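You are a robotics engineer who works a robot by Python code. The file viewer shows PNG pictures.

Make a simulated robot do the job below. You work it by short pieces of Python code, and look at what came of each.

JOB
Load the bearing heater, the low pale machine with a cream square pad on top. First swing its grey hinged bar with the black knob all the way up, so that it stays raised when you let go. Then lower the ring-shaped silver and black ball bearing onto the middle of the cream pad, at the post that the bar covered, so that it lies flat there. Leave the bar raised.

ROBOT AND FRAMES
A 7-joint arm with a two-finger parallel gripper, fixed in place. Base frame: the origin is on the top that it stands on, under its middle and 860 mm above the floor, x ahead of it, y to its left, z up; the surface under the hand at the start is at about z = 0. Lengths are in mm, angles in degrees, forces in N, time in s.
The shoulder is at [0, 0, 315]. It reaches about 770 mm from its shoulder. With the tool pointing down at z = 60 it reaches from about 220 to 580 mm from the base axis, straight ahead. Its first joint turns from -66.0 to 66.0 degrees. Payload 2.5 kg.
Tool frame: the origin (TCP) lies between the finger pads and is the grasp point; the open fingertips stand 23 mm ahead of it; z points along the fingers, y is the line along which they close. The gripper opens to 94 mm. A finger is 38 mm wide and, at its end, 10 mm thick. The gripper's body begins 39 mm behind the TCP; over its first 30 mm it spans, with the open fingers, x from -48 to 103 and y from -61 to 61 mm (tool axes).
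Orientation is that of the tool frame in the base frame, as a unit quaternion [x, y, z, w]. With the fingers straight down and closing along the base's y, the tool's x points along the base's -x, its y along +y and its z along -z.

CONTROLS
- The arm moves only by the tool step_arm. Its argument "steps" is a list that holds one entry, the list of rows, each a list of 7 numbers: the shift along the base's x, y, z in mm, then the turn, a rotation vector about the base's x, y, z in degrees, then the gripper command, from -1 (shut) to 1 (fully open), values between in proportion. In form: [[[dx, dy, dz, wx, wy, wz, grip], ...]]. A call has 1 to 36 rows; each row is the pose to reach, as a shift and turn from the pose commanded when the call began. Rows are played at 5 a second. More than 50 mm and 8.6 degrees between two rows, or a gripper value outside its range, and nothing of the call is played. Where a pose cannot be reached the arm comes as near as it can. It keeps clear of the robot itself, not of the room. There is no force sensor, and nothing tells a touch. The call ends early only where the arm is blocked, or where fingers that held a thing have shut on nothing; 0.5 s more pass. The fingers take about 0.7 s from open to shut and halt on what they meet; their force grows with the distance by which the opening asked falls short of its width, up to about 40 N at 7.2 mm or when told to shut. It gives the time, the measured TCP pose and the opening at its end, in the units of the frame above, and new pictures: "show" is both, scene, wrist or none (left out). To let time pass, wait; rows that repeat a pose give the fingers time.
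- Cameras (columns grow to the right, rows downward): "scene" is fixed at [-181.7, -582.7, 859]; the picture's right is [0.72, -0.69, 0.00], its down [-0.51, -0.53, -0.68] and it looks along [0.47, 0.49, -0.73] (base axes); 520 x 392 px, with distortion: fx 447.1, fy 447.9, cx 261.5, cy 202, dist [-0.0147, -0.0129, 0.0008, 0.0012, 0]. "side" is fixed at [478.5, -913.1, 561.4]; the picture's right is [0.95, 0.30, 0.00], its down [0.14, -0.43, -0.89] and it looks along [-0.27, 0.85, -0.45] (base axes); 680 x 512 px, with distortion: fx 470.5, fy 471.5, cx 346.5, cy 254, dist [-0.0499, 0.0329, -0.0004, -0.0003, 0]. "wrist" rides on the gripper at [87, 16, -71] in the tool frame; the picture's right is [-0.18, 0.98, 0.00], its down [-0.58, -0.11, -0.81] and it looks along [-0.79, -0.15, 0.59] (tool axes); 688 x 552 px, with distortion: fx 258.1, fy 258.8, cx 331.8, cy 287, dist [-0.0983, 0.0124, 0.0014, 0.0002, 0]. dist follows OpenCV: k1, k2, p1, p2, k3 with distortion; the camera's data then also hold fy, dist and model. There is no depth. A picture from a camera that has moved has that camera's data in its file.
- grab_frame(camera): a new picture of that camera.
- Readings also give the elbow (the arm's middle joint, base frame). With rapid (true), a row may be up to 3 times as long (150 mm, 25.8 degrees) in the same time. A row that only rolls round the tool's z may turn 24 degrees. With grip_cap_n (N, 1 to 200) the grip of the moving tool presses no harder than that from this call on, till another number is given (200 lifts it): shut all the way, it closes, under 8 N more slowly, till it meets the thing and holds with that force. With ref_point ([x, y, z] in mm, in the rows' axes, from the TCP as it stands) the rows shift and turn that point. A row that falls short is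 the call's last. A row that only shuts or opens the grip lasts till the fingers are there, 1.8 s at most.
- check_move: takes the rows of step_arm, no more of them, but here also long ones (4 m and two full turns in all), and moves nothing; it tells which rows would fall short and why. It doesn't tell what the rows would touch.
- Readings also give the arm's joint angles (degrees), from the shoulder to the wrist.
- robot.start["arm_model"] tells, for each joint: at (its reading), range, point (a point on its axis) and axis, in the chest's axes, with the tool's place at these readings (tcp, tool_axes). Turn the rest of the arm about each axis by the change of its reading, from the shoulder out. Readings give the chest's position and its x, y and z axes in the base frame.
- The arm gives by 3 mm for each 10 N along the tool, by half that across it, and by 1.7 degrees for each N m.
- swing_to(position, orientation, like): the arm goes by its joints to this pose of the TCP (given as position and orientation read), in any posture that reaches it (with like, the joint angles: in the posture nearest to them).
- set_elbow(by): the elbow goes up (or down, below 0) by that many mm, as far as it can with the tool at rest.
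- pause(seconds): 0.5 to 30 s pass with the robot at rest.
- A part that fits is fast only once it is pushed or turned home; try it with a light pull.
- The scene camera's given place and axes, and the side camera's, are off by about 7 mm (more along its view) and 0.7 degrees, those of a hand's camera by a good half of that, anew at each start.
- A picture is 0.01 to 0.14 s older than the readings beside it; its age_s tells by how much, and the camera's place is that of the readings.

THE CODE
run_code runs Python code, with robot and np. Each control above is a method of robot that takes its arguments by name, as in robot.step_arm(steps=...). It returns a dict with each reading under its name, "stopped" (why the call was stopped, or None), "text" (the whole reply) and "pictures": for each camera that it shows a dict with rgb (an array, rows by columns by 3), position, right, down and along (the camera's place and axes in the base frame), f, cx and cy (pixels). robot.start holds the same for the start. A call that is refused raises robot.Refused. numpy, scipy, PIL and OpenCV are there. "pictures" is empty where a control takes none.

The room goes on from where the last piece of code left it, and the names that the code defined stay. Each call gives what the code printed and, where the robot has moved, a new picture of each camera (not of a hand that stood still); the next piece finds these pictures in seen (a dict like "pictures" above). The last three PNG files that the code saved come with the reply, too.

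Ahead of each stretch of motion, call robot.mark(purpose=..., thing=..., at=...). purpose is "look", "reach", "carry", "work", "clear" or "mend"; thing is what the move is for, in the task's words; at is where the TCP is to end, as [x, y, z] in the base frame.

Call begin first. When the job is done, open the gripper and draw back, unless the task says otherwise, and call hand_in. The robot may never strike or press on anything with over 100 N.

Request:
begin()

```text
The code runs in /workdir/runs/start0.
time: 0.0
position: [319.0, 86.0, 422.9]
orientation: [0.0, 1.0, 0.0, 0.0]
width: 94.4
joint angles: [-14.5, 0.3, 0.3, 99.0, 0.0, 80.8, 14.8]
elbow: [27.5, 6.5, 617.3]
chest position: [-0.3, 0.9, 315.4]
chest axes: [[1.0, 0.0004, 0.0], [-0.0004, 1.0, 0.0], [0.0, 0.0, 1.0]]
at 0 s; pictures: scene, wrist, side
```

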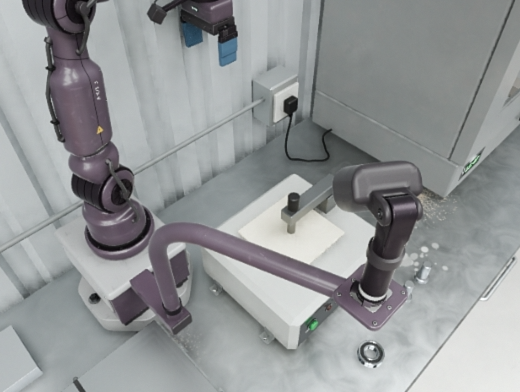

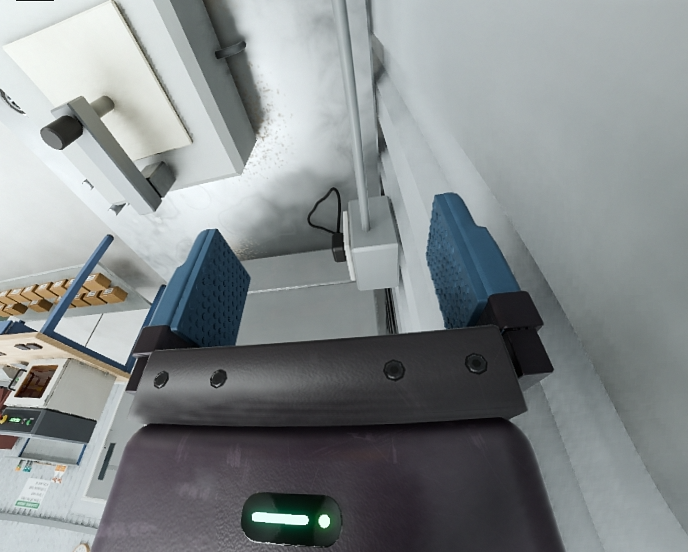

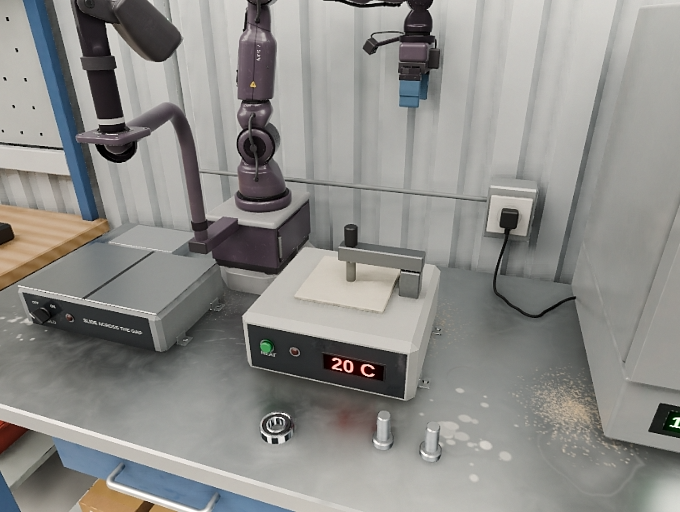

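```python
import cv2, json
from PIL import Image
print(robot.start.keys())
print(robot.start['arm_model'])
P=robot.start['pictures']
for k,v in P.items():
    print(k,{a:b for a,b in v.items() if a!='rgb'})
def crop(p,box,s,name):
    im=Image.fromarray(p['rgb']).crop(box)
    im=im.resize((im.width*s,im.height*s),Image.BICUBIC); im.save(name)
crop(P['side'],(230,200,470,480),4,'a.png')
crop(P['scene'],(190,140,450,392),4,'b.png')
crop(P['wrist'],(0,0,280,250),4,'c.png')
```

```text
dict_keys(['stopped', 'text', 'time', 'position', 'orientation', 'width', 'joint angles', 'elbow', 'chest position', 'chest axes', 'pictures', 'arm_model'])
{'at': [-14.47, 0.27, 0.32, 98.95, 0.0, 80.78, 14.78], 'range': [[-64.0, 64.0], [-84.0, 118.0], [-147.0, 147.0], [2.0, 147.0], [-164.0, 164.0], [-115.0, 115.0], [-172.0, 172.0]], 'point': [[0.0, 0.0, -115.0], [0.0, 0.0, 0.0], [0.4, 0.1, 90.0], [27.8, 7.3, 299.9], [123.7, 32.6, 311.5], [318.4, 84.1, 278.8], [318.4, 84.1, 214.8]], 'axis': [[0.0, 0.0, -1.0], [-0.2499, 0.9683, 0.0], [0.0045, 0.0012, 1.0], [-0.2553, 0.9669, 0.0], [0.9544, 0.252, -0.1602], [-0.2554, 0.9668, -0.0001], [0.0001, 0.0, -1.0]], 'slides': [False, False, False, False, False, False, False], 'tcp': [318.4, 84.1, 107.8], 'tool_axes': [[-1.0, -0.0003, -0.0001], [-0.0003, 1.0, 0.0], [0.0001, 0.0, -1.0]]}
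scene {'position': array([-181.7, -582.7,  859. ]), 'right': array([ 0.7204, -0.6936,  0.    ]), 'down': array([-0.5084, -0.528 , -0.6802]), 'along': array([ 0.4718,  0.49  , -0.733 ]), 'f': 447.1, 'cx': 261.5, 'cy': 202.0, 'fy': 447.9, 'dist': array([-0.0147, -0.0129,  0.0008,  0.0012,  0.    ]), 'model': 'radial', 'age_s': 0.081}
wrist {'position': array([232.1,  99.3, 494.1]), 'right': array([1.821e-01, 9.832e-01, 2.000e-04]), 'down': array([ 0.5824, -0.1081,  0.8056]), 'along': array([ 0.7923, -0.1466, -0.5924]), 'f': 258.1, 'cx': 331.8, 'cy': 287.0, 'fy': 258.8, 'dist': array([-0.0983,  0.0124,  0.0014,  0.0002,  0.    ]), 'model': 'radial', 'age_s': 0.025}
side {'position': array([ 478.5, -913.1,  561.4]), 'right': array([0.9547, 0.2976, 0.    ]), 'down': array([ 0.1354, -0.4342, -0.8906]), 'along': array([-0.2651,  0.8502, -0.4548]), 'f': 470.5, 'cx': 346.5, 'cy': 254.0, 'fy': 471.5, 'dist': array([-0.0499,  0.0329, -0.0004, -0.0003,  0.    ]), 'model': 'radial', 'age_s': 0.091}
at 0 s; pictures: a.png, b.png, c.png
```

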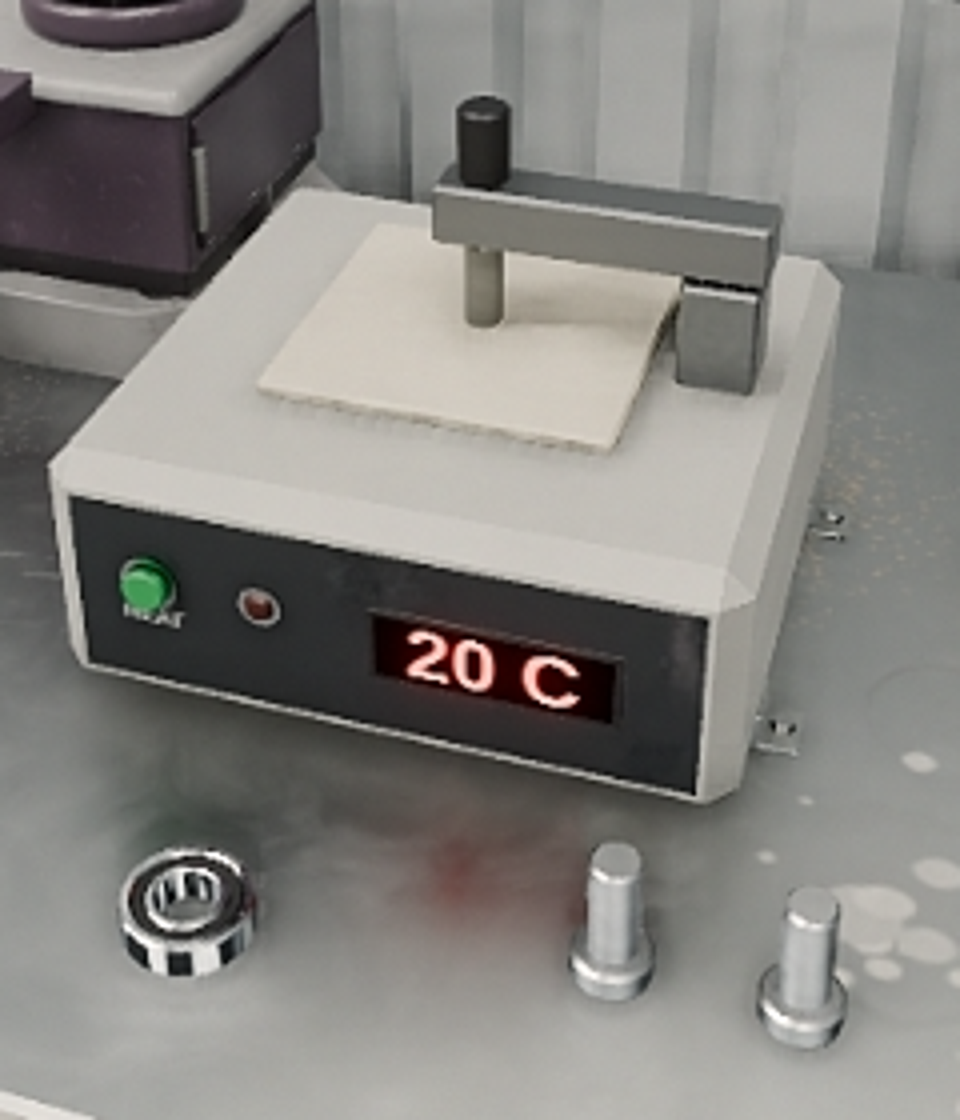

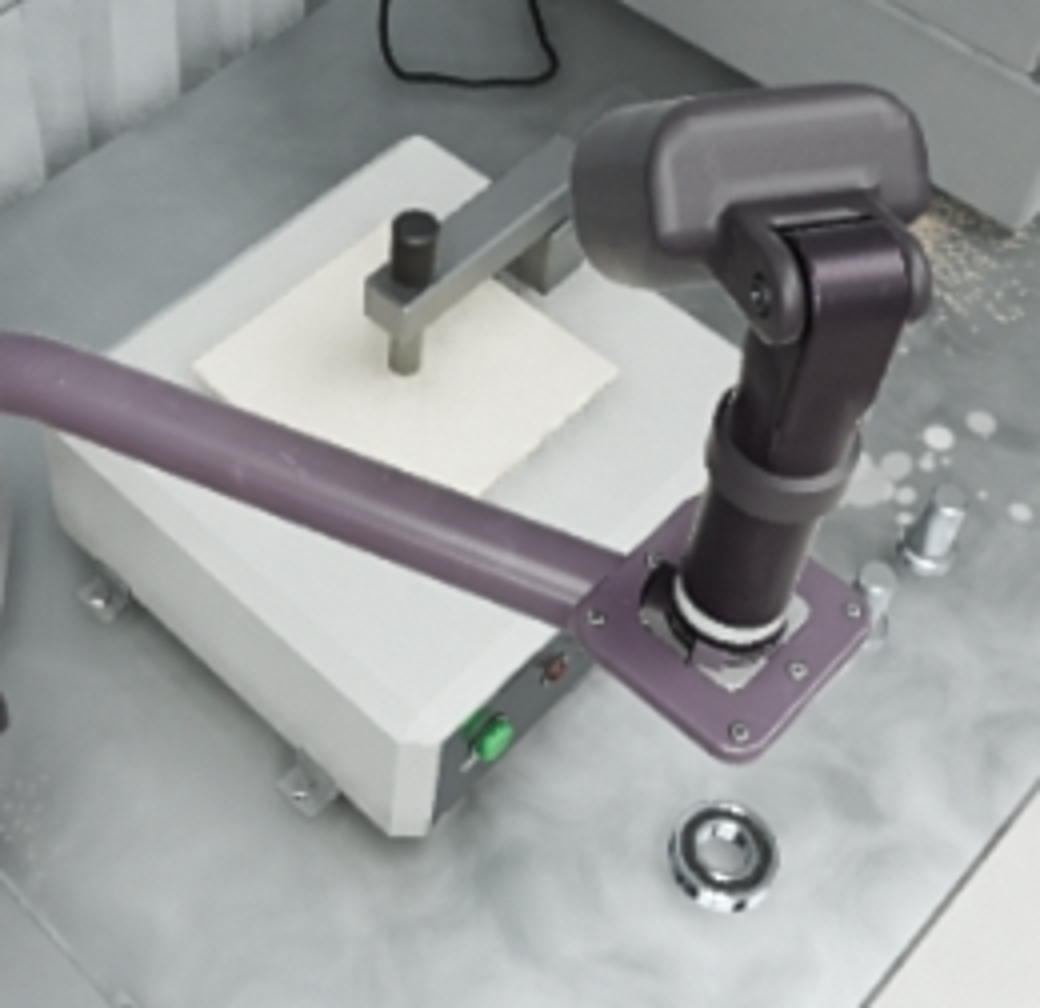

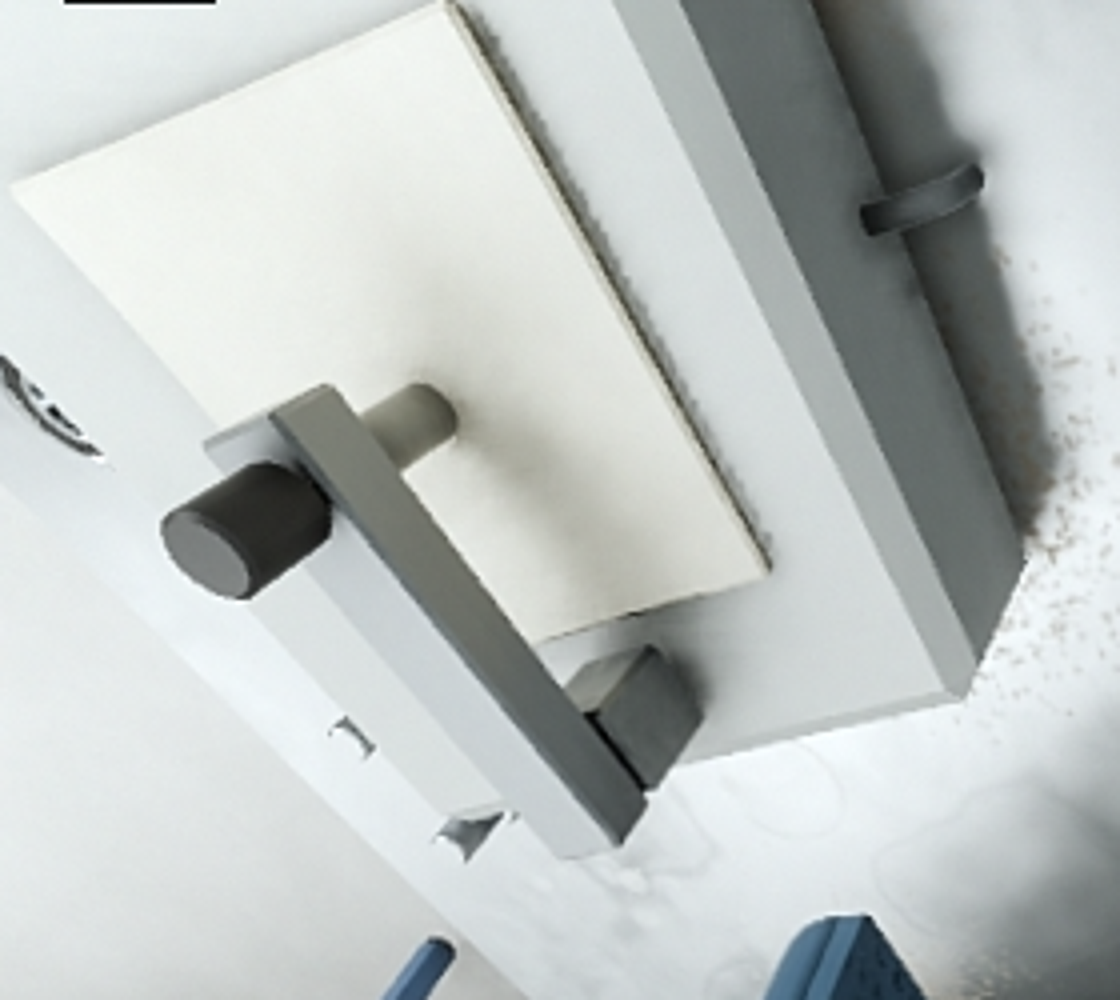

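```python
from scipy.spatial.transform import Rotation as Rot
from scipy.optimize import least_squares
def Kd(p): return np.array([[p['f'],0,p['cx']],[0,p.get('fy',p['f']),p['cy']],[0,0,1.]]), np.array(p.get('dist',np.zeros(5)),float)
def Rc(p): return np.array([p['right'],p['down'],p['along']],float)
def ray(p,uv):
    K,d=Kd(p)
    x=cv2.undistortPointsIter(np.array([[uv]],float),K,d,None,None,(3,100,1e-9))[0,0]
    v=Rc(p).T@np.array([x[0],x[1],1]); return np.array(p['position'],float),v/np.linalg.norm(v)
def proj(p,X):
    K,d=Kd(p); X=np.atleast_2d(np.array(X,float))
    c=(X-p['position'])@Rc(p).T
    return cv2.projectPoints(c,np.zeros(3),np.zeros(3),K,d)[0][:,0]
def tri(obs):
    A=np.zeros((3,3));b=np.zeros(3)
    for p,uv in obs:
        o,v=ray(p,uv);M=np.eye(3)-np.outer(v,v);A+=M;b+=M@o
    X=np.linalg.solve(A,b)
    return X,[np.round(proj(p,X)[0]-uv,1) for p,uv in obs]
def onz(p,uv,z):
    o,v=ray(p,uv);return o+v*(z-o[2])/v[2]
def zoom(p,box,s,name,pts=None,grid=10,lines=None):
    im=np.array(Image.fromarray(p['rgb']).crop(box).resize(((box[2]-box[0])*s,(box[3]-box[1])*s),Image.BICUBIC))
    f=lambda u,v:(int(round((u-box[0]+.5)*s-.5)),int(round((v-box[1]+.5)*s-.5)))
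    if grid:
        for u in range(-(-box[0]//grid)*grid,box[2],grid):
            x=f(u,0)[0];cv2.line(im,(x,0),(x,8),(255,0,0),1);cv2.putText(im,str(u),(x-12,20),0,.4,(255,0,0),1)
        for v in range(-(-box[1]//grid)*grid,box[3],grid):
            y=f(0,v)[1];cv2.line(im,(0,y),(8,y),(255,0,0),1);cv2.putText(im,str(v),(10,y+4),0,.4,(255,0,0),1)
    if pts is not None:
        for u,v in proj(p,pts): cv2.circle(im,f(u,v),2,(255,0,0),-1)
    if lines is not None:
        for L in lines:
            q=proj(p,L)
            for a,b in zip(q[:-1],q[1:]): cv2.line(im,f(*a),f(*b),(255,0,0),1,cv2.LINE_AA)
    Image.fromarray(im).save(name)
def avg(cam,n=6):
    fs=[robot.grab_frame(camera=cam)['pictures'][cam] for _ in range(n)]
    p=dict(fs[-1]);p['rgb']=np.mean([f['rgb'].astype(float) for f in fs],0).round().astype(np.uint8);return p
A0={c:avg(c) for c in ['side','scene','wrist']}
zoom(A0['side'],(285,215,435,325),8,'a.png')
zoom(A0['scene'],(230,165,355,275),9,'b.png')
zoom(A0['wrist'],(0,0,220,230),5,'c.png')
```

```text
at 0 s; pictures: a.png, b.png, c.png
```

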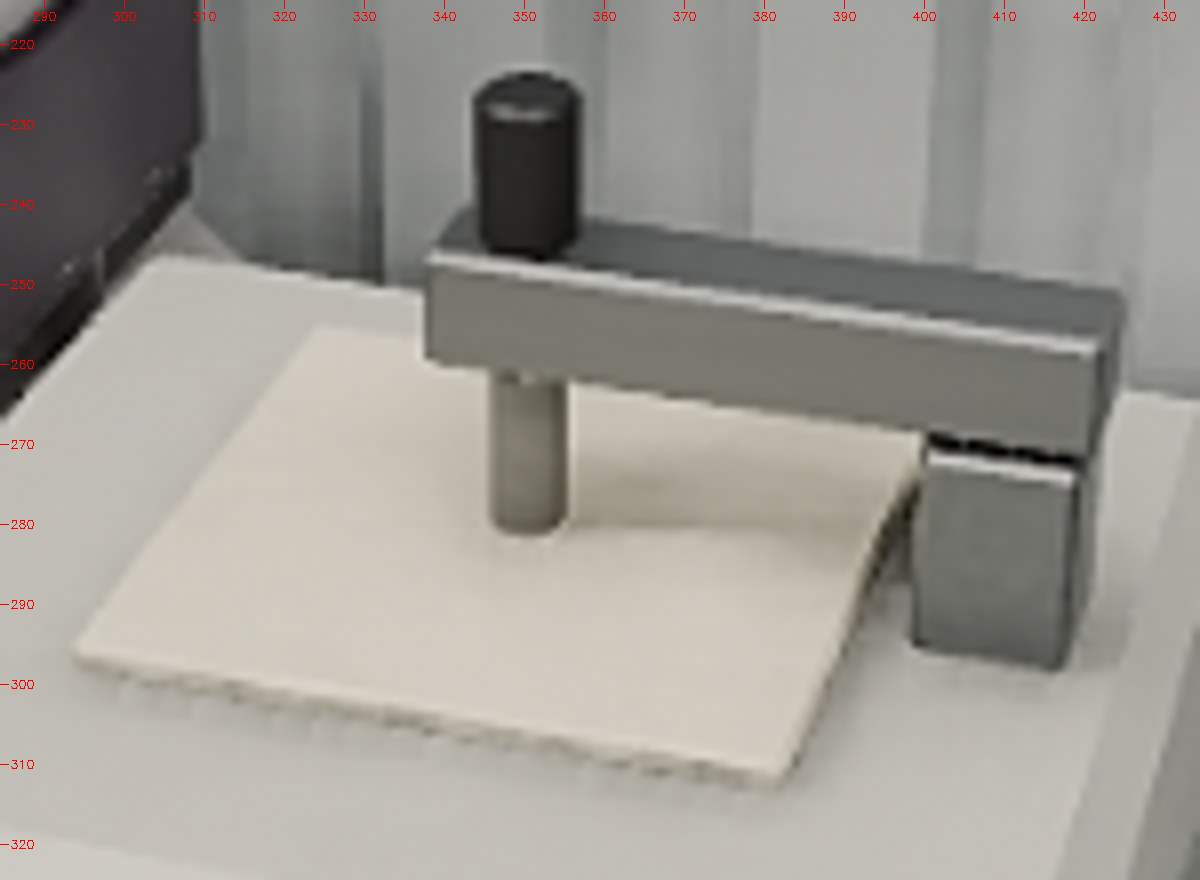

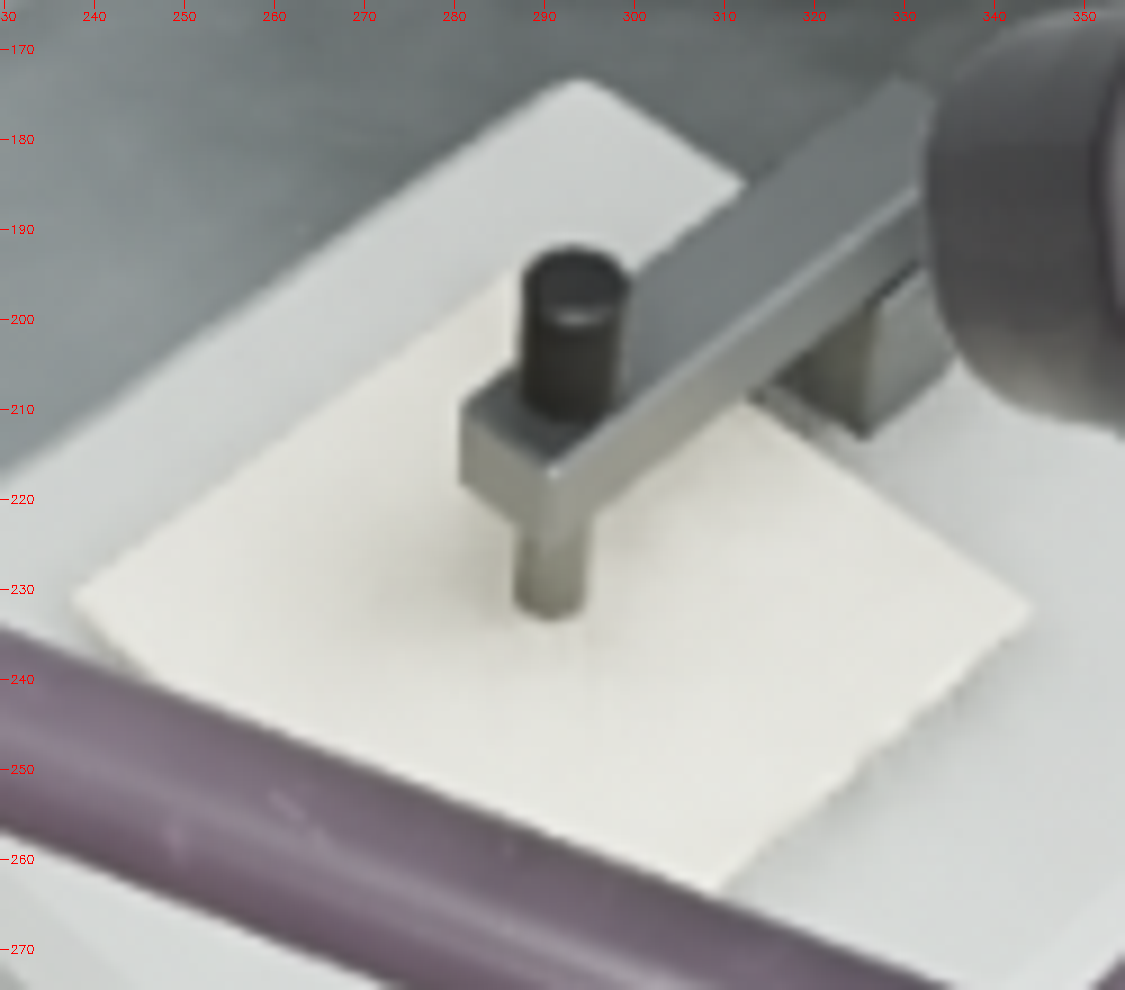

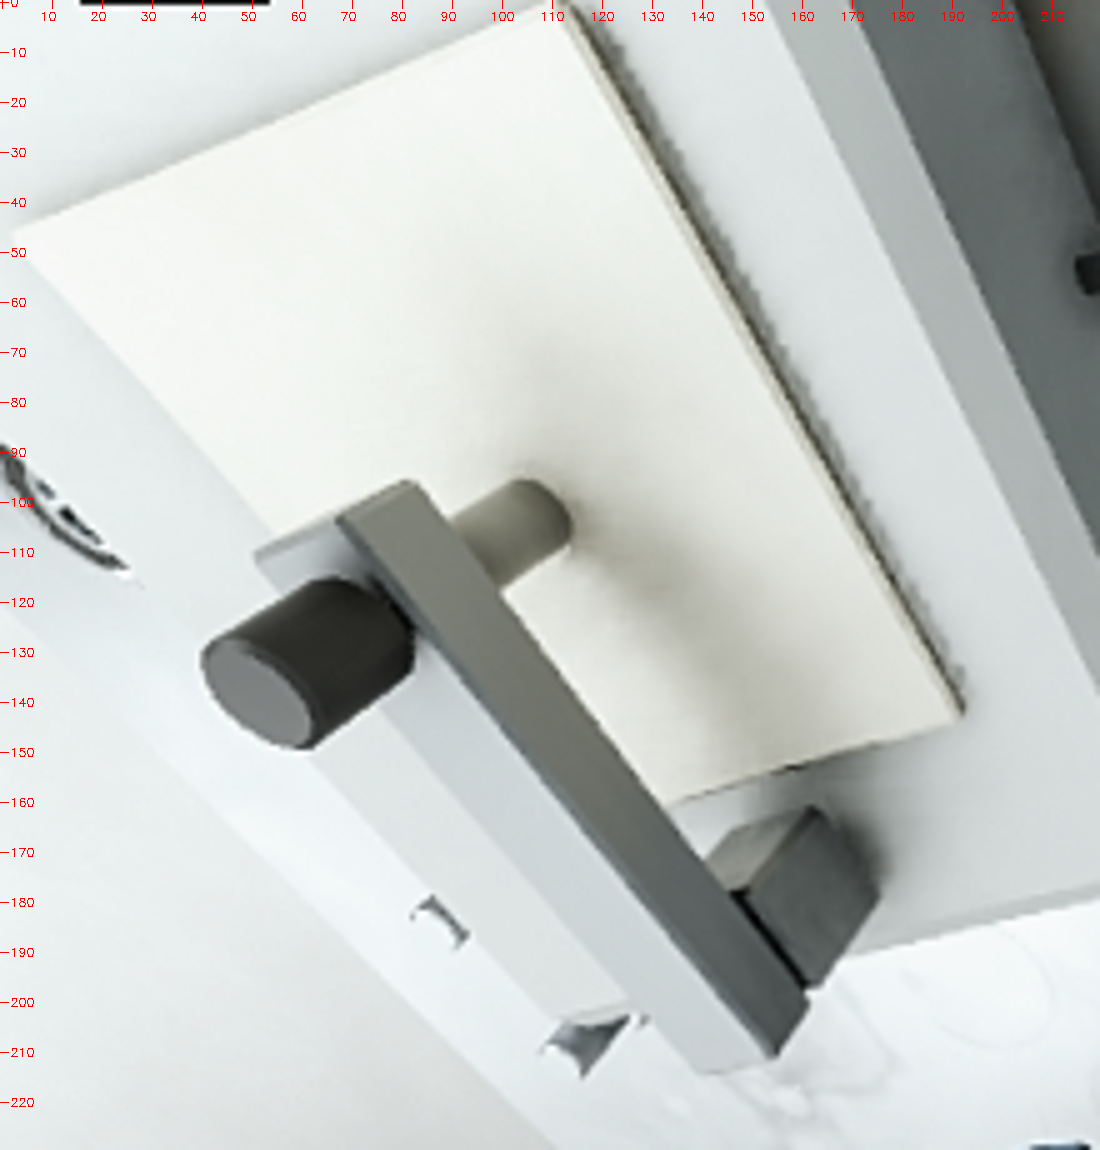

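```python
S,C,W=A0['side'],A0['scene'],A0['wrist']
pts={'knobtop':[(S,(350.4,226.4)),(C,(293.4,195.8)),(W,(51,138))],
'postbase':[(S,(350.6,279.3)),(C,(290.7,230.7)),(W,(106.6,103.6))],
'pad--':[(S,(293.8,296.4)),(W,(2.4,46))],
'pad+-':[(S,(382.4,311.6)),(C,(344.6,232))],
'pad-+':[(S,(324.3,255.2)),(C,(237.6,231)),(W,(110.2,-.4))],
'bar--':[(S,(337.7,246.4)),(C,(291,216.8)),(W,(50.4,110.6))],
'bar-+':[(C,(280.8,209.6)),(W,(67,103))],
'bar++':[(S,(425.2,251)),(C,(329.2,172.7)),(W,(154.6,211.2))],
'bar+-':[(S,(422,257.7)),(W,(140.2,214.8))],
'bearing':[(S,(276.3,423.8)),(C,(370.8,352.3))]}
for k,o in pts.items():
    X,r=tri(o);print(k,X.round(1),r)
zoom(S,(250,400,305,455),16,'a.png')
zoom(C,(345,330,400,380),16,'b.png')
zoom(S,(40,0,460,300),3,'c.png',grid=20)
```

```text
knobtop [ 267.6 -201.8  238.4] [array([ 2.1, -1.4]), array([-0.8,  2.3]), array([-1. ,  0.6])]
postbase [ 268.6 -202.2  134.1] [array([ 2.1, -1.3]), array([-0.1,  1.7]), array([-0.9, -0.7])]
pad-- [ 187.8 -281.6  126.7] [array([0.8, 0.3]), array([-2.3, -1.6])]
pad+- [ 346.7 -282.7  132.8] [array([ 2. , -2.2]), array([0. , 2.3])]
pad-+ [ 189.2 -123.6  131.7] [array([ 1.7, -0.8]), array([-0.6,  1.6]), array([-1.2,  0.1])]
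bar-- [ 249.2 -214.9  203.1] [array([ 2.4, -1.1]), array([-0.9,  2.2]), array([-1.6,  0.4])]
bar-+ [ 250.6 -186.2  204.9] [array([-0.7,  0.5]), array([0.5, 1.9])]
bar++ [ 396.5 -186.9  204. ] [array([ 2.1, -1.8]), array([-0.6,  2.2]), array([-0.5,  0.3])]
bar+- [ 394.8 -214.4  201.8] [array([ 1.7, -0.4]), array([-1.3, -1.6])]
bearing [ 230.9 -461.1   23. ] [array([ 1.7, -1.5]), array([0.4, 1.7])]
at 0 s; pictures: a.png, b.png, c.png
```

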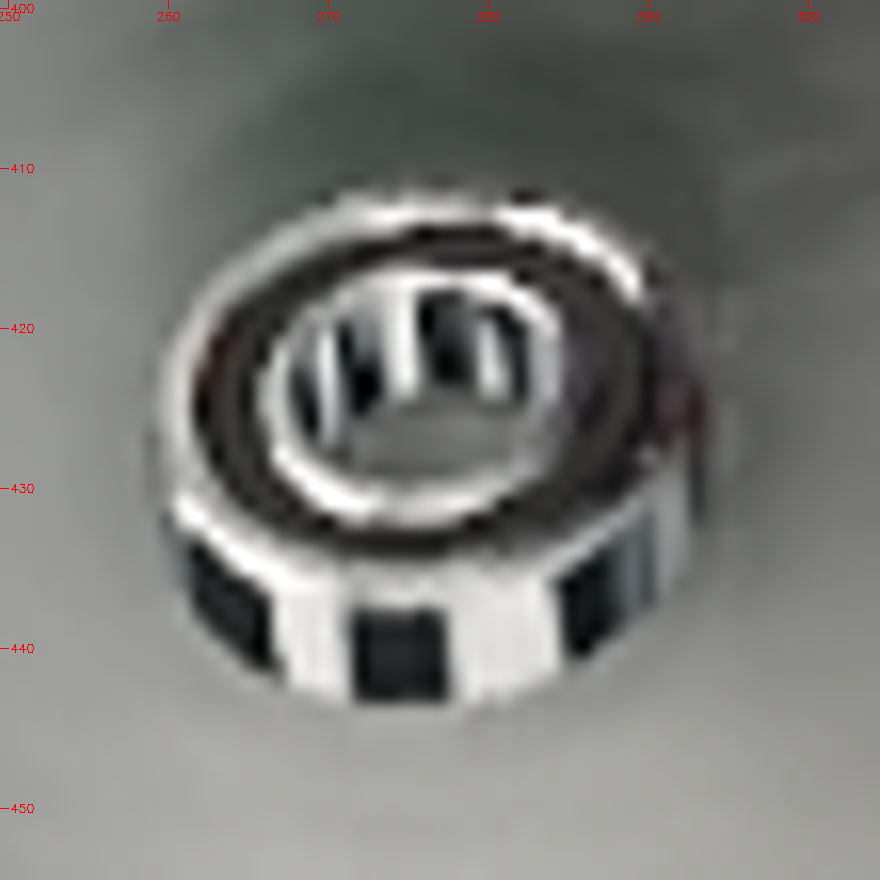

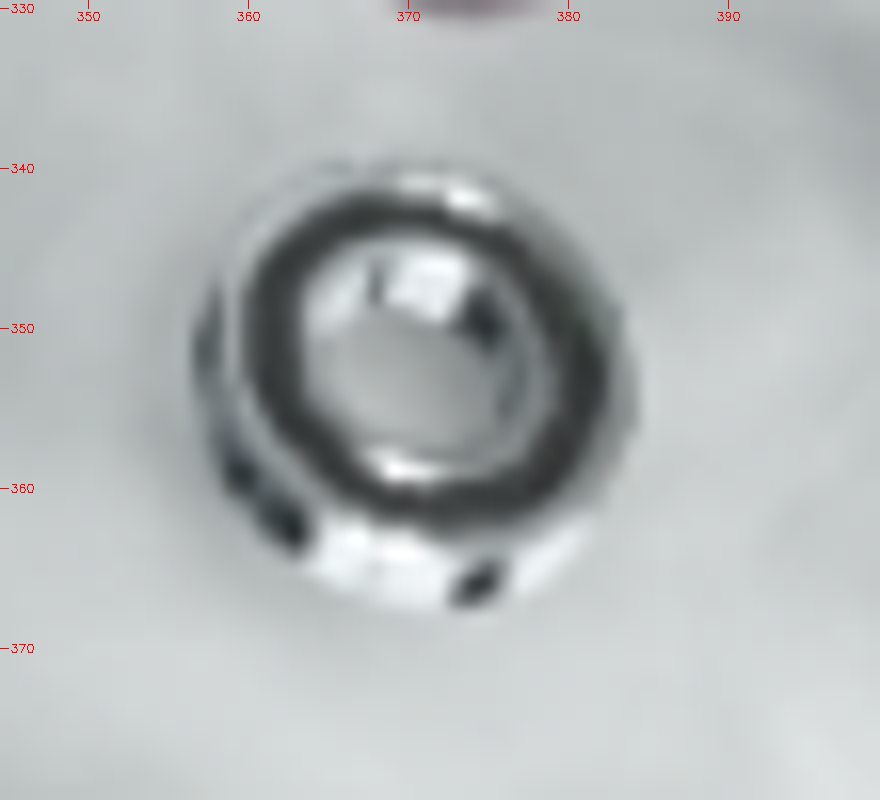

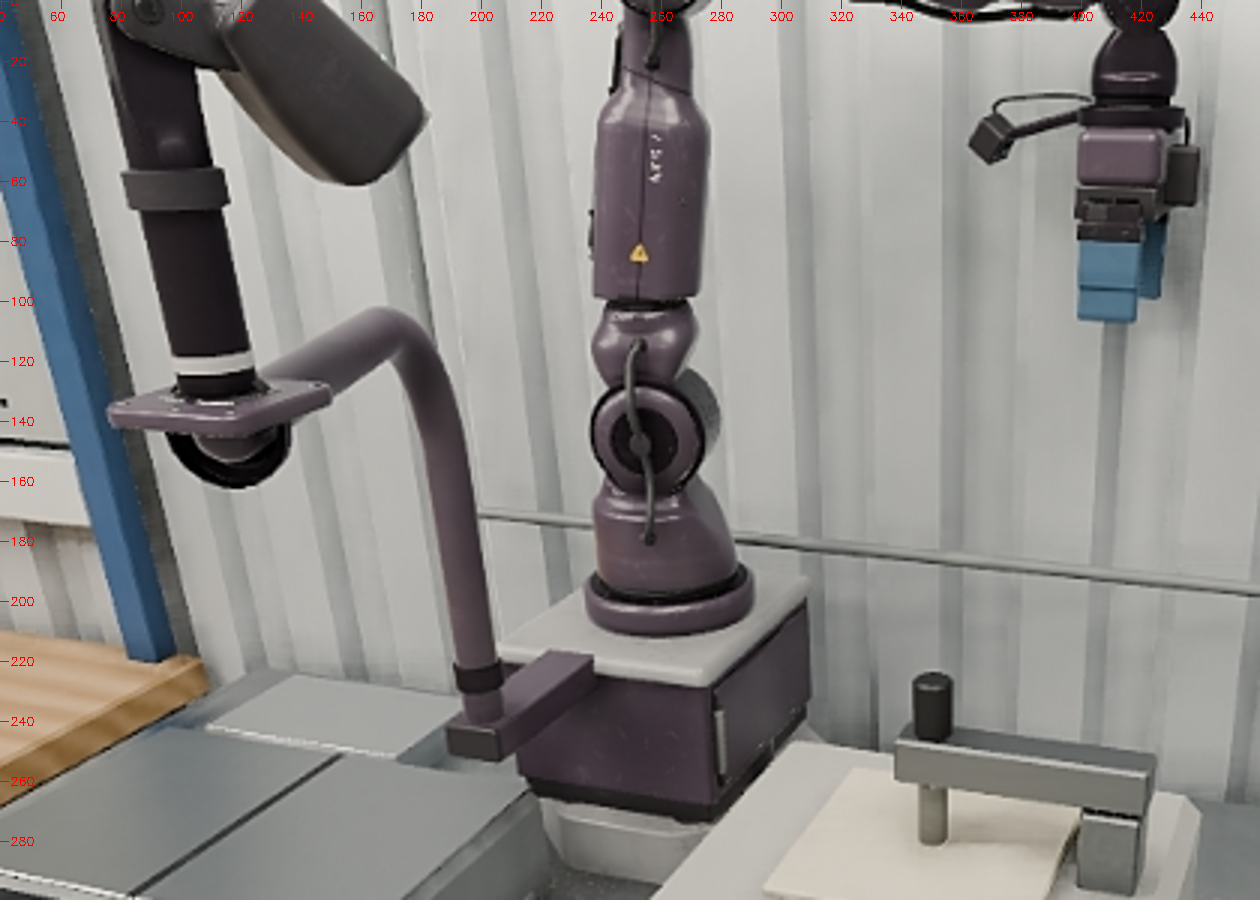

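```python
print('plate',tri([(S,(113,131)),(C,(371,298))]))
print('head',tri([(S,(168,48)),(C,(342,190))]))
print('bolt',tri([(S,(433,427)),(C,(427,265))]))
R0=Rot.from_quat([0,1,0,0])
def Rt(a,yaw=0): return Rot.from_euler('z',yaw,degrees=True)*Rot.from_euler('y',-a,degrees=True)*R0
print(Rt(30).apply([0,0,1]))
cmd_p=np.array(robot.start['position'],float);cmd_R=R0
def rows(poses):
    return [[*map(float,(np.array(p)-cmd_p)),*map(float,(R*cmd_R.inv()).as_rotvec(degrees=True)),float(g)] for p,R,g in poses]
H=np.array([381,-201,192.]);G=np.array([268,-201,235.])
def arc(th,H=H,G=G): return H+Rot.from_euler('y',th,degrees=True).apply(G-H)
for a0,a1 in [(30,-15),(40,-25),(45,-35)]:
    ps=[(G-Rt(a0).apply([0,0,60]),Rt(a0),0),(G,Rt(a0),0)]+[(arc(t),Rt(a0+(a1-a0)*t/110),0) for t in range(10,111,10)]
    print(a0,a1,robot.check_move(steps=[rows(ps)])['text'])
fp=[cmd_p+np.array([sx*19,sy*yy,-23]) for sx in(-1,1) for sy in (-1,1) for yy in (47.2,57.2)]
zoom(S,(380,60,450,120),14,'a.png',pts=fp)
zoom(C,(170,10,250,80),12,'b.png',pts=fp)
zoom(W,(120,170,560,380),3,'c.png',pts=fp,grid=20)
```

```text
plate (array([  70.67112569, -486.18266352,  446.79100464]), [array([ 0.4, -0.4]), array([0.1, 0.6])])
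head (array([ 102.1518163 , -407.72549245,  528.59388881]), [array([ 0.2, -0.3]), array([-0. ,  0.4])])
bolt (array([ 456.46533143, -433.00038068,   60.99736619]), [array([ 2.1, -2.3]), array([0.2, 2. ])])
[ 0.5        0.        -0.8660254]
30 -15 every row is in reach
40 -25 every row is in reach
45 -35 would fall short: row 13 (row 13: joint 6 at its end (1 is at the shoulder); short by 9.0 mm and 3.0 degrees; no clear posture reaches the last pose from here; it does with the tool turned by [0.0, -30.0, 0.0] degrees about the base axes)
at 0 s; pictures: scene, wrist, side, a.png, b.png, c.png
```

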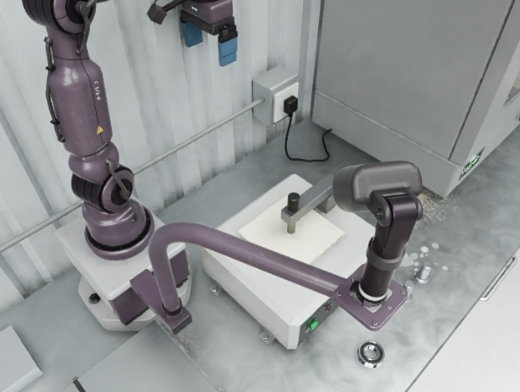

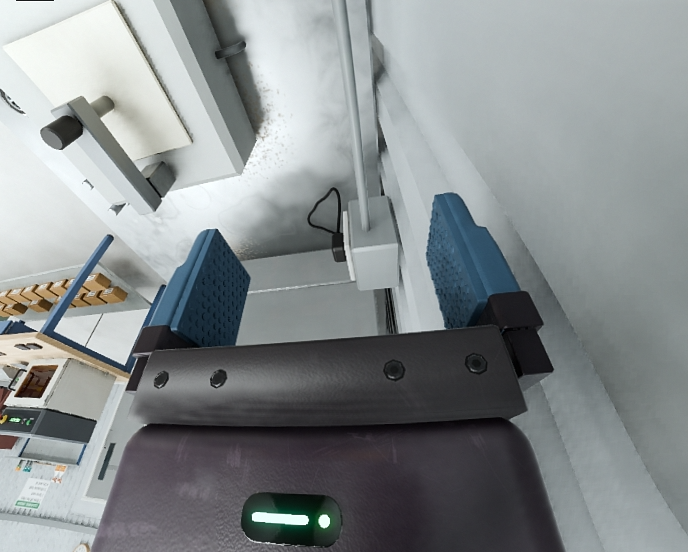

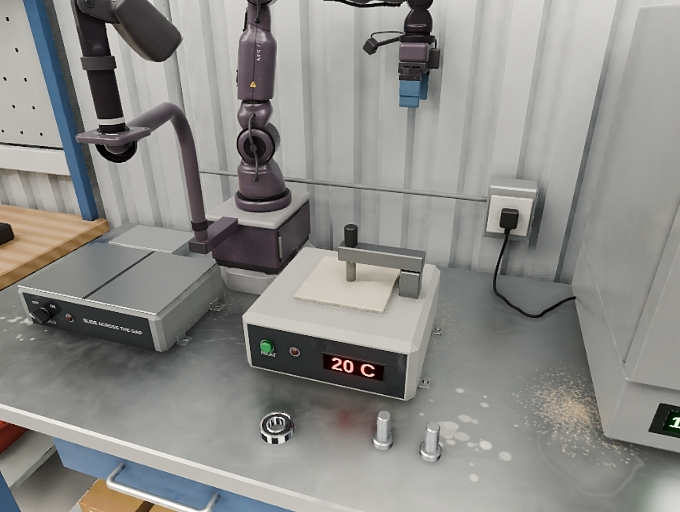

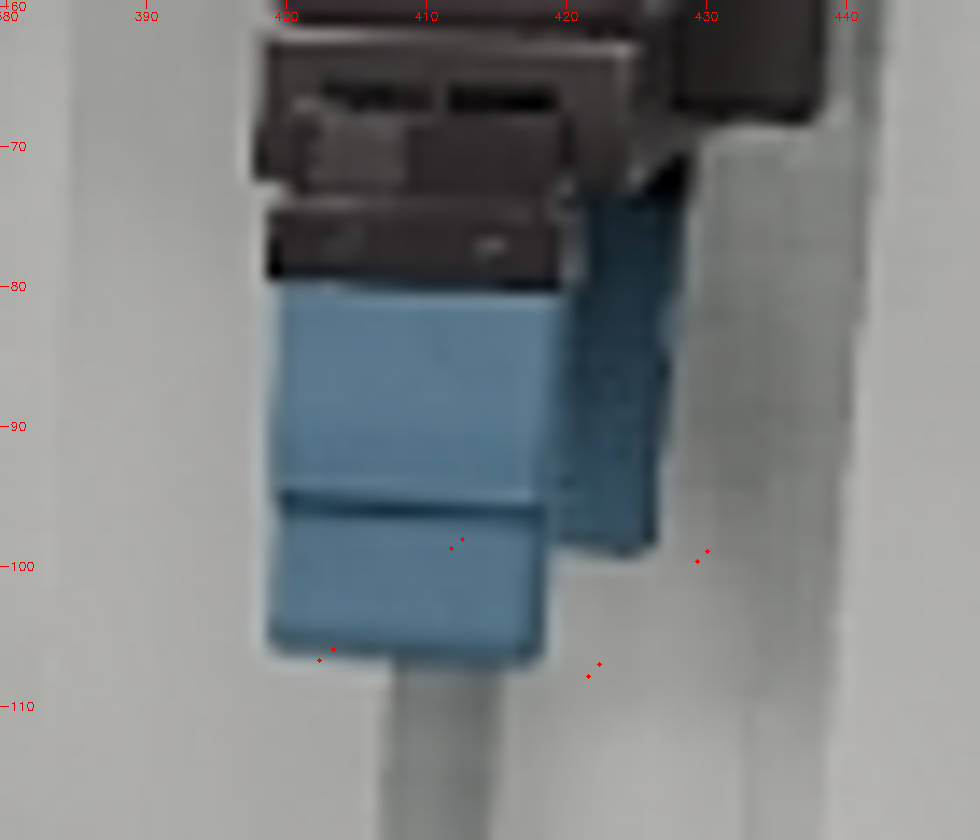

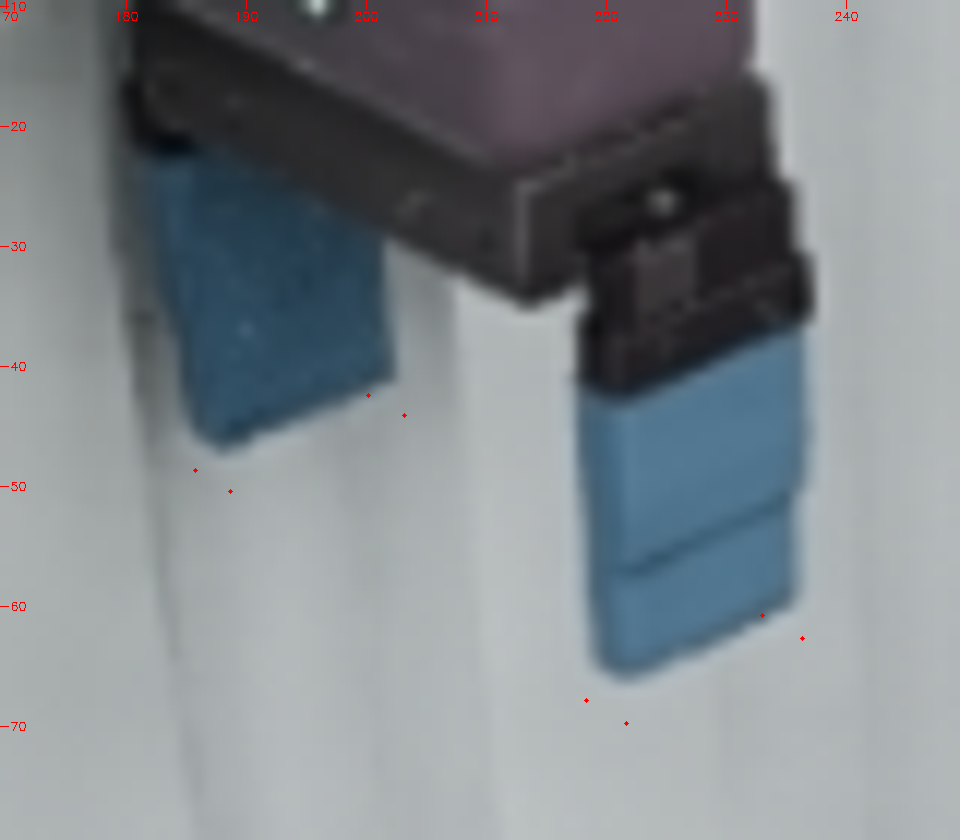

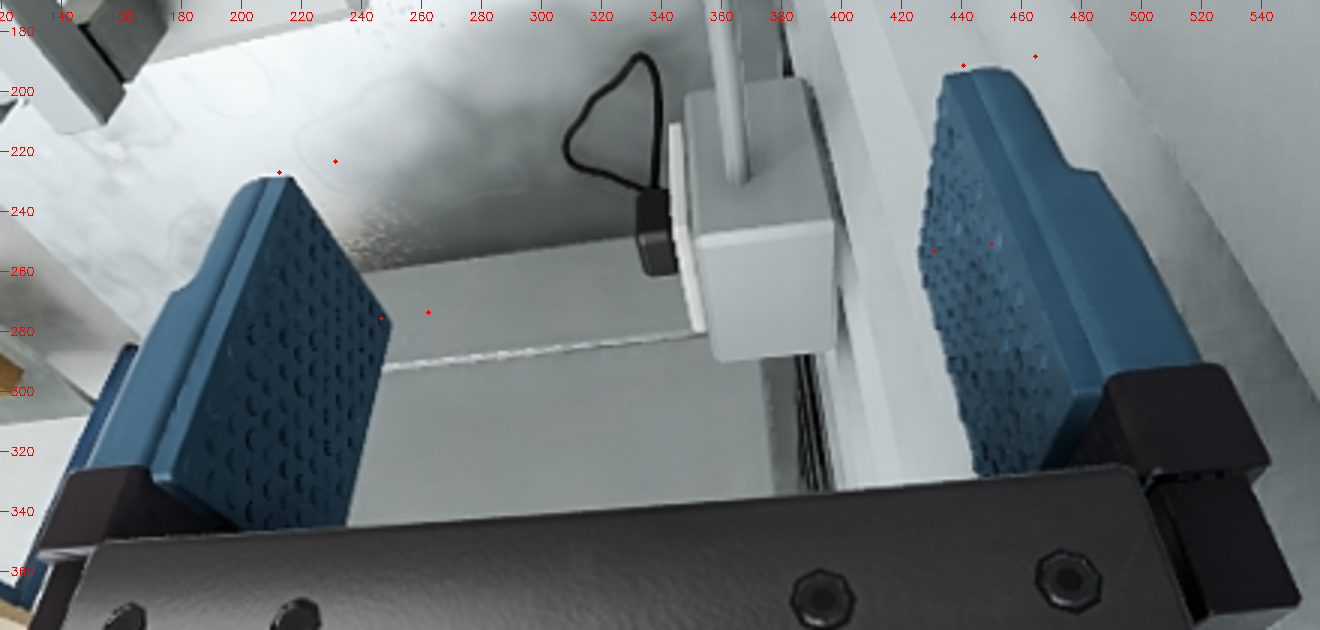

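```python
for k,p in A0.items(): p['cam']=k
CI={'side':0,'scene':1,'wrist':2}
def corr(p,c):
    c=c[6*CI[p['cam']]:][:6];R=Rc(p)
    q=dict(p);q['position']=np.array(p['position'])+R.T@c[:3]
    R2=Rot.from_rotvec(c[3:],degrees=True).as_matrix()@R
    q['right'],q['down'],q['along']=R2;return q
def toolpt(r,v): return np.array(r['position'])+Rot.from_quat(r['orientation']).apply(v)
r0=robot.start
known=[(W,(216.7,228.7),toolpt(r0,[19,-47.2,23]),1.5),(W,(250.3,277.3),toolpt(r0,[-19,-47.2,23]),1.5),(W,(434.3,194.7),toolpt(r0,[19,47.2,23]),1.5),(W,(425.7,254.7),toolpt(r0,[-19,47.2,23]),1.5),
(S,(398.7,106.3),toolpt(r0,[19,-57.2,23]),.6),(S,(418.3,107.3),toolpt(r0,[-19,-57.2,23]),.6),(S,(426.0,99.3),toolpt(r0,[-19,47.2,23]),.6),
(C,(221.6,66.5),toolpt(r0,[19,-57.2,23]),.6),(C,(236,59.8),toolpt(r0,[-19,-57.2,23]),.6),(C,(188.2,47.3),toolpt(r0,[19,47.2,23]),.6),(C,(202.6,41.1),toolpt(r0,[-19,47.2,23]),.6)]
pts['bearing']=[(S,(276,424)),(C,(371.1,351.9))]
pts['pad++']=[(W,(191,143.2))]
def BA(verbose=True):
    names=list(pts)
    X0=np.array([tri(pts[k])[0] if len(pts[k])>1 else onz(*pts[k][0],132) for k in names])
    def f(x):
        c=x[:18];X=dict(zip(names,x[18:].reshape(-1,3)));r=[]
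        r+=list(c/np.array([4,4,7,.4,.4,.4]*2+[2.5,2.5,4,.25,.25,.25]))
        for k in names:
            for p,uv in pts[k]: r+=list((proj(corr(p,c),X[k])[0]-uv)/(1. if p['cam']=='wrist' else .5))
        for p,uv,Y,s in known: r+=list((proj(corr(p,c),Y)[0]-uv)/s)
        for k in ['pad--','pad+-','pad-+','pad++']: r.append((X[k][2]-X['postbase'][2])/.3)
        for k in ['bar+-','bar-+','bar++']: r.append((X[k][2]-X['bar--'][2])/.7)
        r+=list((sum(X[k] for k in ['pad--','pad+-','pad-+','pad++'])/4-X['postbase'])[:2]/.5)
        return np.array(r)
    s=least_squares(f,np.r_[np.zeros(18),X0.ravel()],loss='soft_l1',f_scale=1.5)
    c=s.x[:18];X=dict(zip(names,s.x[18:].reshape(-1,3)))
    sd=np.sqrt(np.diag(np.linalg.inv(s.jac.T@s.jac)))[18:].reshape(-1,3)
    if verbose:
        print(c.reshape(3,6).round(2),s.cost)
        for k,d in zip(names,sd): print(k,X[k].round(1),d.round(1),[tuple(map(float,(proj(corr(p,c),X[k])[0]-uv).round(1))) for p,uv in pts[k]])
        print([(p['cam'],tuple(map(float,(proj(corr(p,c),Y)[0]-uv).round(1)))) for p,uv,Y,_ in known])
    return c,X
cc,XX=BA()
```

```text
[[ 3.78  0.29 -1.23  0.09 -0.21  0.09]
 [-1.49  1.11  4.19  0.24 -0.   -0.28]
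 [ 5.08 -2.34  4.15 -0.09  0.11  0.16]] 17.48052737393234
knobtop [ 270.2 -198.8  233.1] [1.2 1.7 1.4] [(0.1, 0.1), (-0.2, 0.1), (-0.2, 0.3)]
postbase [ 270.9 -198.9  125.7] [1.3 1.8 1.8] [(-0.1, 1.1), (0.2, 0.4), (1.2, -1.9)]
pad-- [ 191.9 -277.2  125.5] [1.6 2.6 1.8] [(0.1, -1.0), (-0.8, 1.0)]
pad+- [ 349.8 -278.9  125.6] [1.6 2.2 1.8] [(-0.0, -0.4), (0.2, -0.0)]
pad-+ [ 191.4 -120.1  125.7] [1.3 1.6 1.8] [(-0.3, 0.3), (-0.1, -0.3), (0.3, 0.2)]
bar-- [ 251.7 -212.   197.9] [1.3 1.8 1.4] [(0.4, 0.1), (-0.3, -0.0), (-0.9, 0.2)]
bar-+ [ 251.5 -185.2  197.8] [1.3 1.7 1.5] [(-0.0, -0.1), (-0.2, 0.1)]
bar++ [ 399.9 -184.2  198.1] [1.4 1.7 1.4] [(-0.1, 0.2), (-0.0, -0.1), (0.1, 0.1)]
bar+- [ 398.9 -210.1  198.1] [1.5 2.2 1.4] [(0.2, 0.1), (-0.2, -0.7)]
bearing [ 232.4 -457.5   13.4] [2.1 3.  3.1] [(-0.0, 0.0), (-0.0, -0.0)]
pad++ [ 349.8 -119.8  125.7] [1.7 2.1 1.8] [(0.3, 0.1)]
[('wrist', (1.1, -2.0)), ('wrist', (1.9, 0.5)), ('wrist', (-0.5, -1.0)), ('wrist', (-0.7, 2.7)), ('side', (0.1, -0.2)), ('side', (-0.3, -0.1)), ('side', (-0.0, -0.2)), ('scene', (-0.1, 0.3)), ('scene', (0.2, -0.2)), ('scene', (0.0, 0.2)), ('scene', (0.1, -0.0))]
at 0 s; pictures: none, as the robot has not moved
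```

```python
from scipy.spatial.transform import Slerp
cmd_g=1.0
def gw(w): return w/47.2-1
def go(poses,**kw):
    global cmd_p,cmd_R,cmd_g,last
    r=robot.step_arm(steps=[rows(poses)],**kw)
    print(r['text'])
    if r['stopped'] is None:
        cmd_p=np.array(poses[-1][0],float);cmd_R=poses[-1][1];cmd_g=poses[-1][2]
    else: print('STOPPED',r['stopped'])
    last=r;return r
def ease(t): return t*t*(3-2*t)
def bez(ctrl,R1,g1,n):
    ctrl=[cmd_p]+[np.array(c,float) for c in ctrl]
    def B(t):
        q=list(ctrl)
        while len(q)>1:q=[a+(b-a)*t for a,b in zip(q[:-1],q[1:])]
        return q[0]
    T=np.linspace(0,1,300);Q=np.array([B(t) for t in T]);L=np.r_[0,np.cumsum(np.linalg.norm(np.diff(Q,axis=0),axis=1))]
    sl=Slerp([0,1],Rot.concatenate([cmd_R,R1]))
    out=[]
    for i in range(1,n+1):
        s=min(1,ease(i/n));t=np.interp(s*L[-1],L,T) if L[-1]>0 else s
        out.append((B(t),sl(s),cmd_g+(g1-cmd_g)*s))
    return out
G=np.array([270.5,-199,232.]);pre=G-Rt(35).apply([0,0,50])
ps=bez([[250,-170,350],pre],Rt(35),gw(56),13)
print(robot.check_move(steps=[rows(ps)])['text'])
robot.mark(purpose='reach',thing='black knob of the grey hinged bar',at=G.tolist())
r1=go(ps)
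def snap():
    A={c:avg(c,4) for c in CI}
    for k,p in A.items():p['cam']=k
    return A
A1=snap()
allp=np.array(list(XX.values()))
zoom(corr(A1['wrist'],cc),(180,0,500,360),3,'a.png',pts=allp[:-2],grid=20)
def fing(r): 
    w=r['width']/2
    return [toolpt(r,[sx*19,sy*yy,23]) for sx in(-1,1) for sy in (-1,1) for yy in (w,w+10)]
zoom(corr(A1['side'],cc),(280,150,400,270),8,'b.png',pts=fing(r1))
zoom(corr(A1['scene'],cc),(230,140,350,250),8,'c.png',pts=fing(r1))
```

```text
every row is in reach
time: 3.1
position: [241.3, -200.5, 273.2]
orientation: [-0.002, 0.953, 0.001, 0.303]
width: 55.0
joint angles: [-34.6, -13.4, -84.1, 138.3, 35.0, 24.4, -81.9]
elbow: [-38.8, -58.0, 606.6]
joints allow a turn about the tool's z of: [270.0, -180.0]
chest position: [-0.3, 0.9, 315.4]
chest axes: [[1.0, 0.0, 0.0], [0.0, 1.0, 0.0], [0.0, 0.0, 1.0]]
at 3 s; pictures: scene, wrist, side, a.png, b.png, c.png
```

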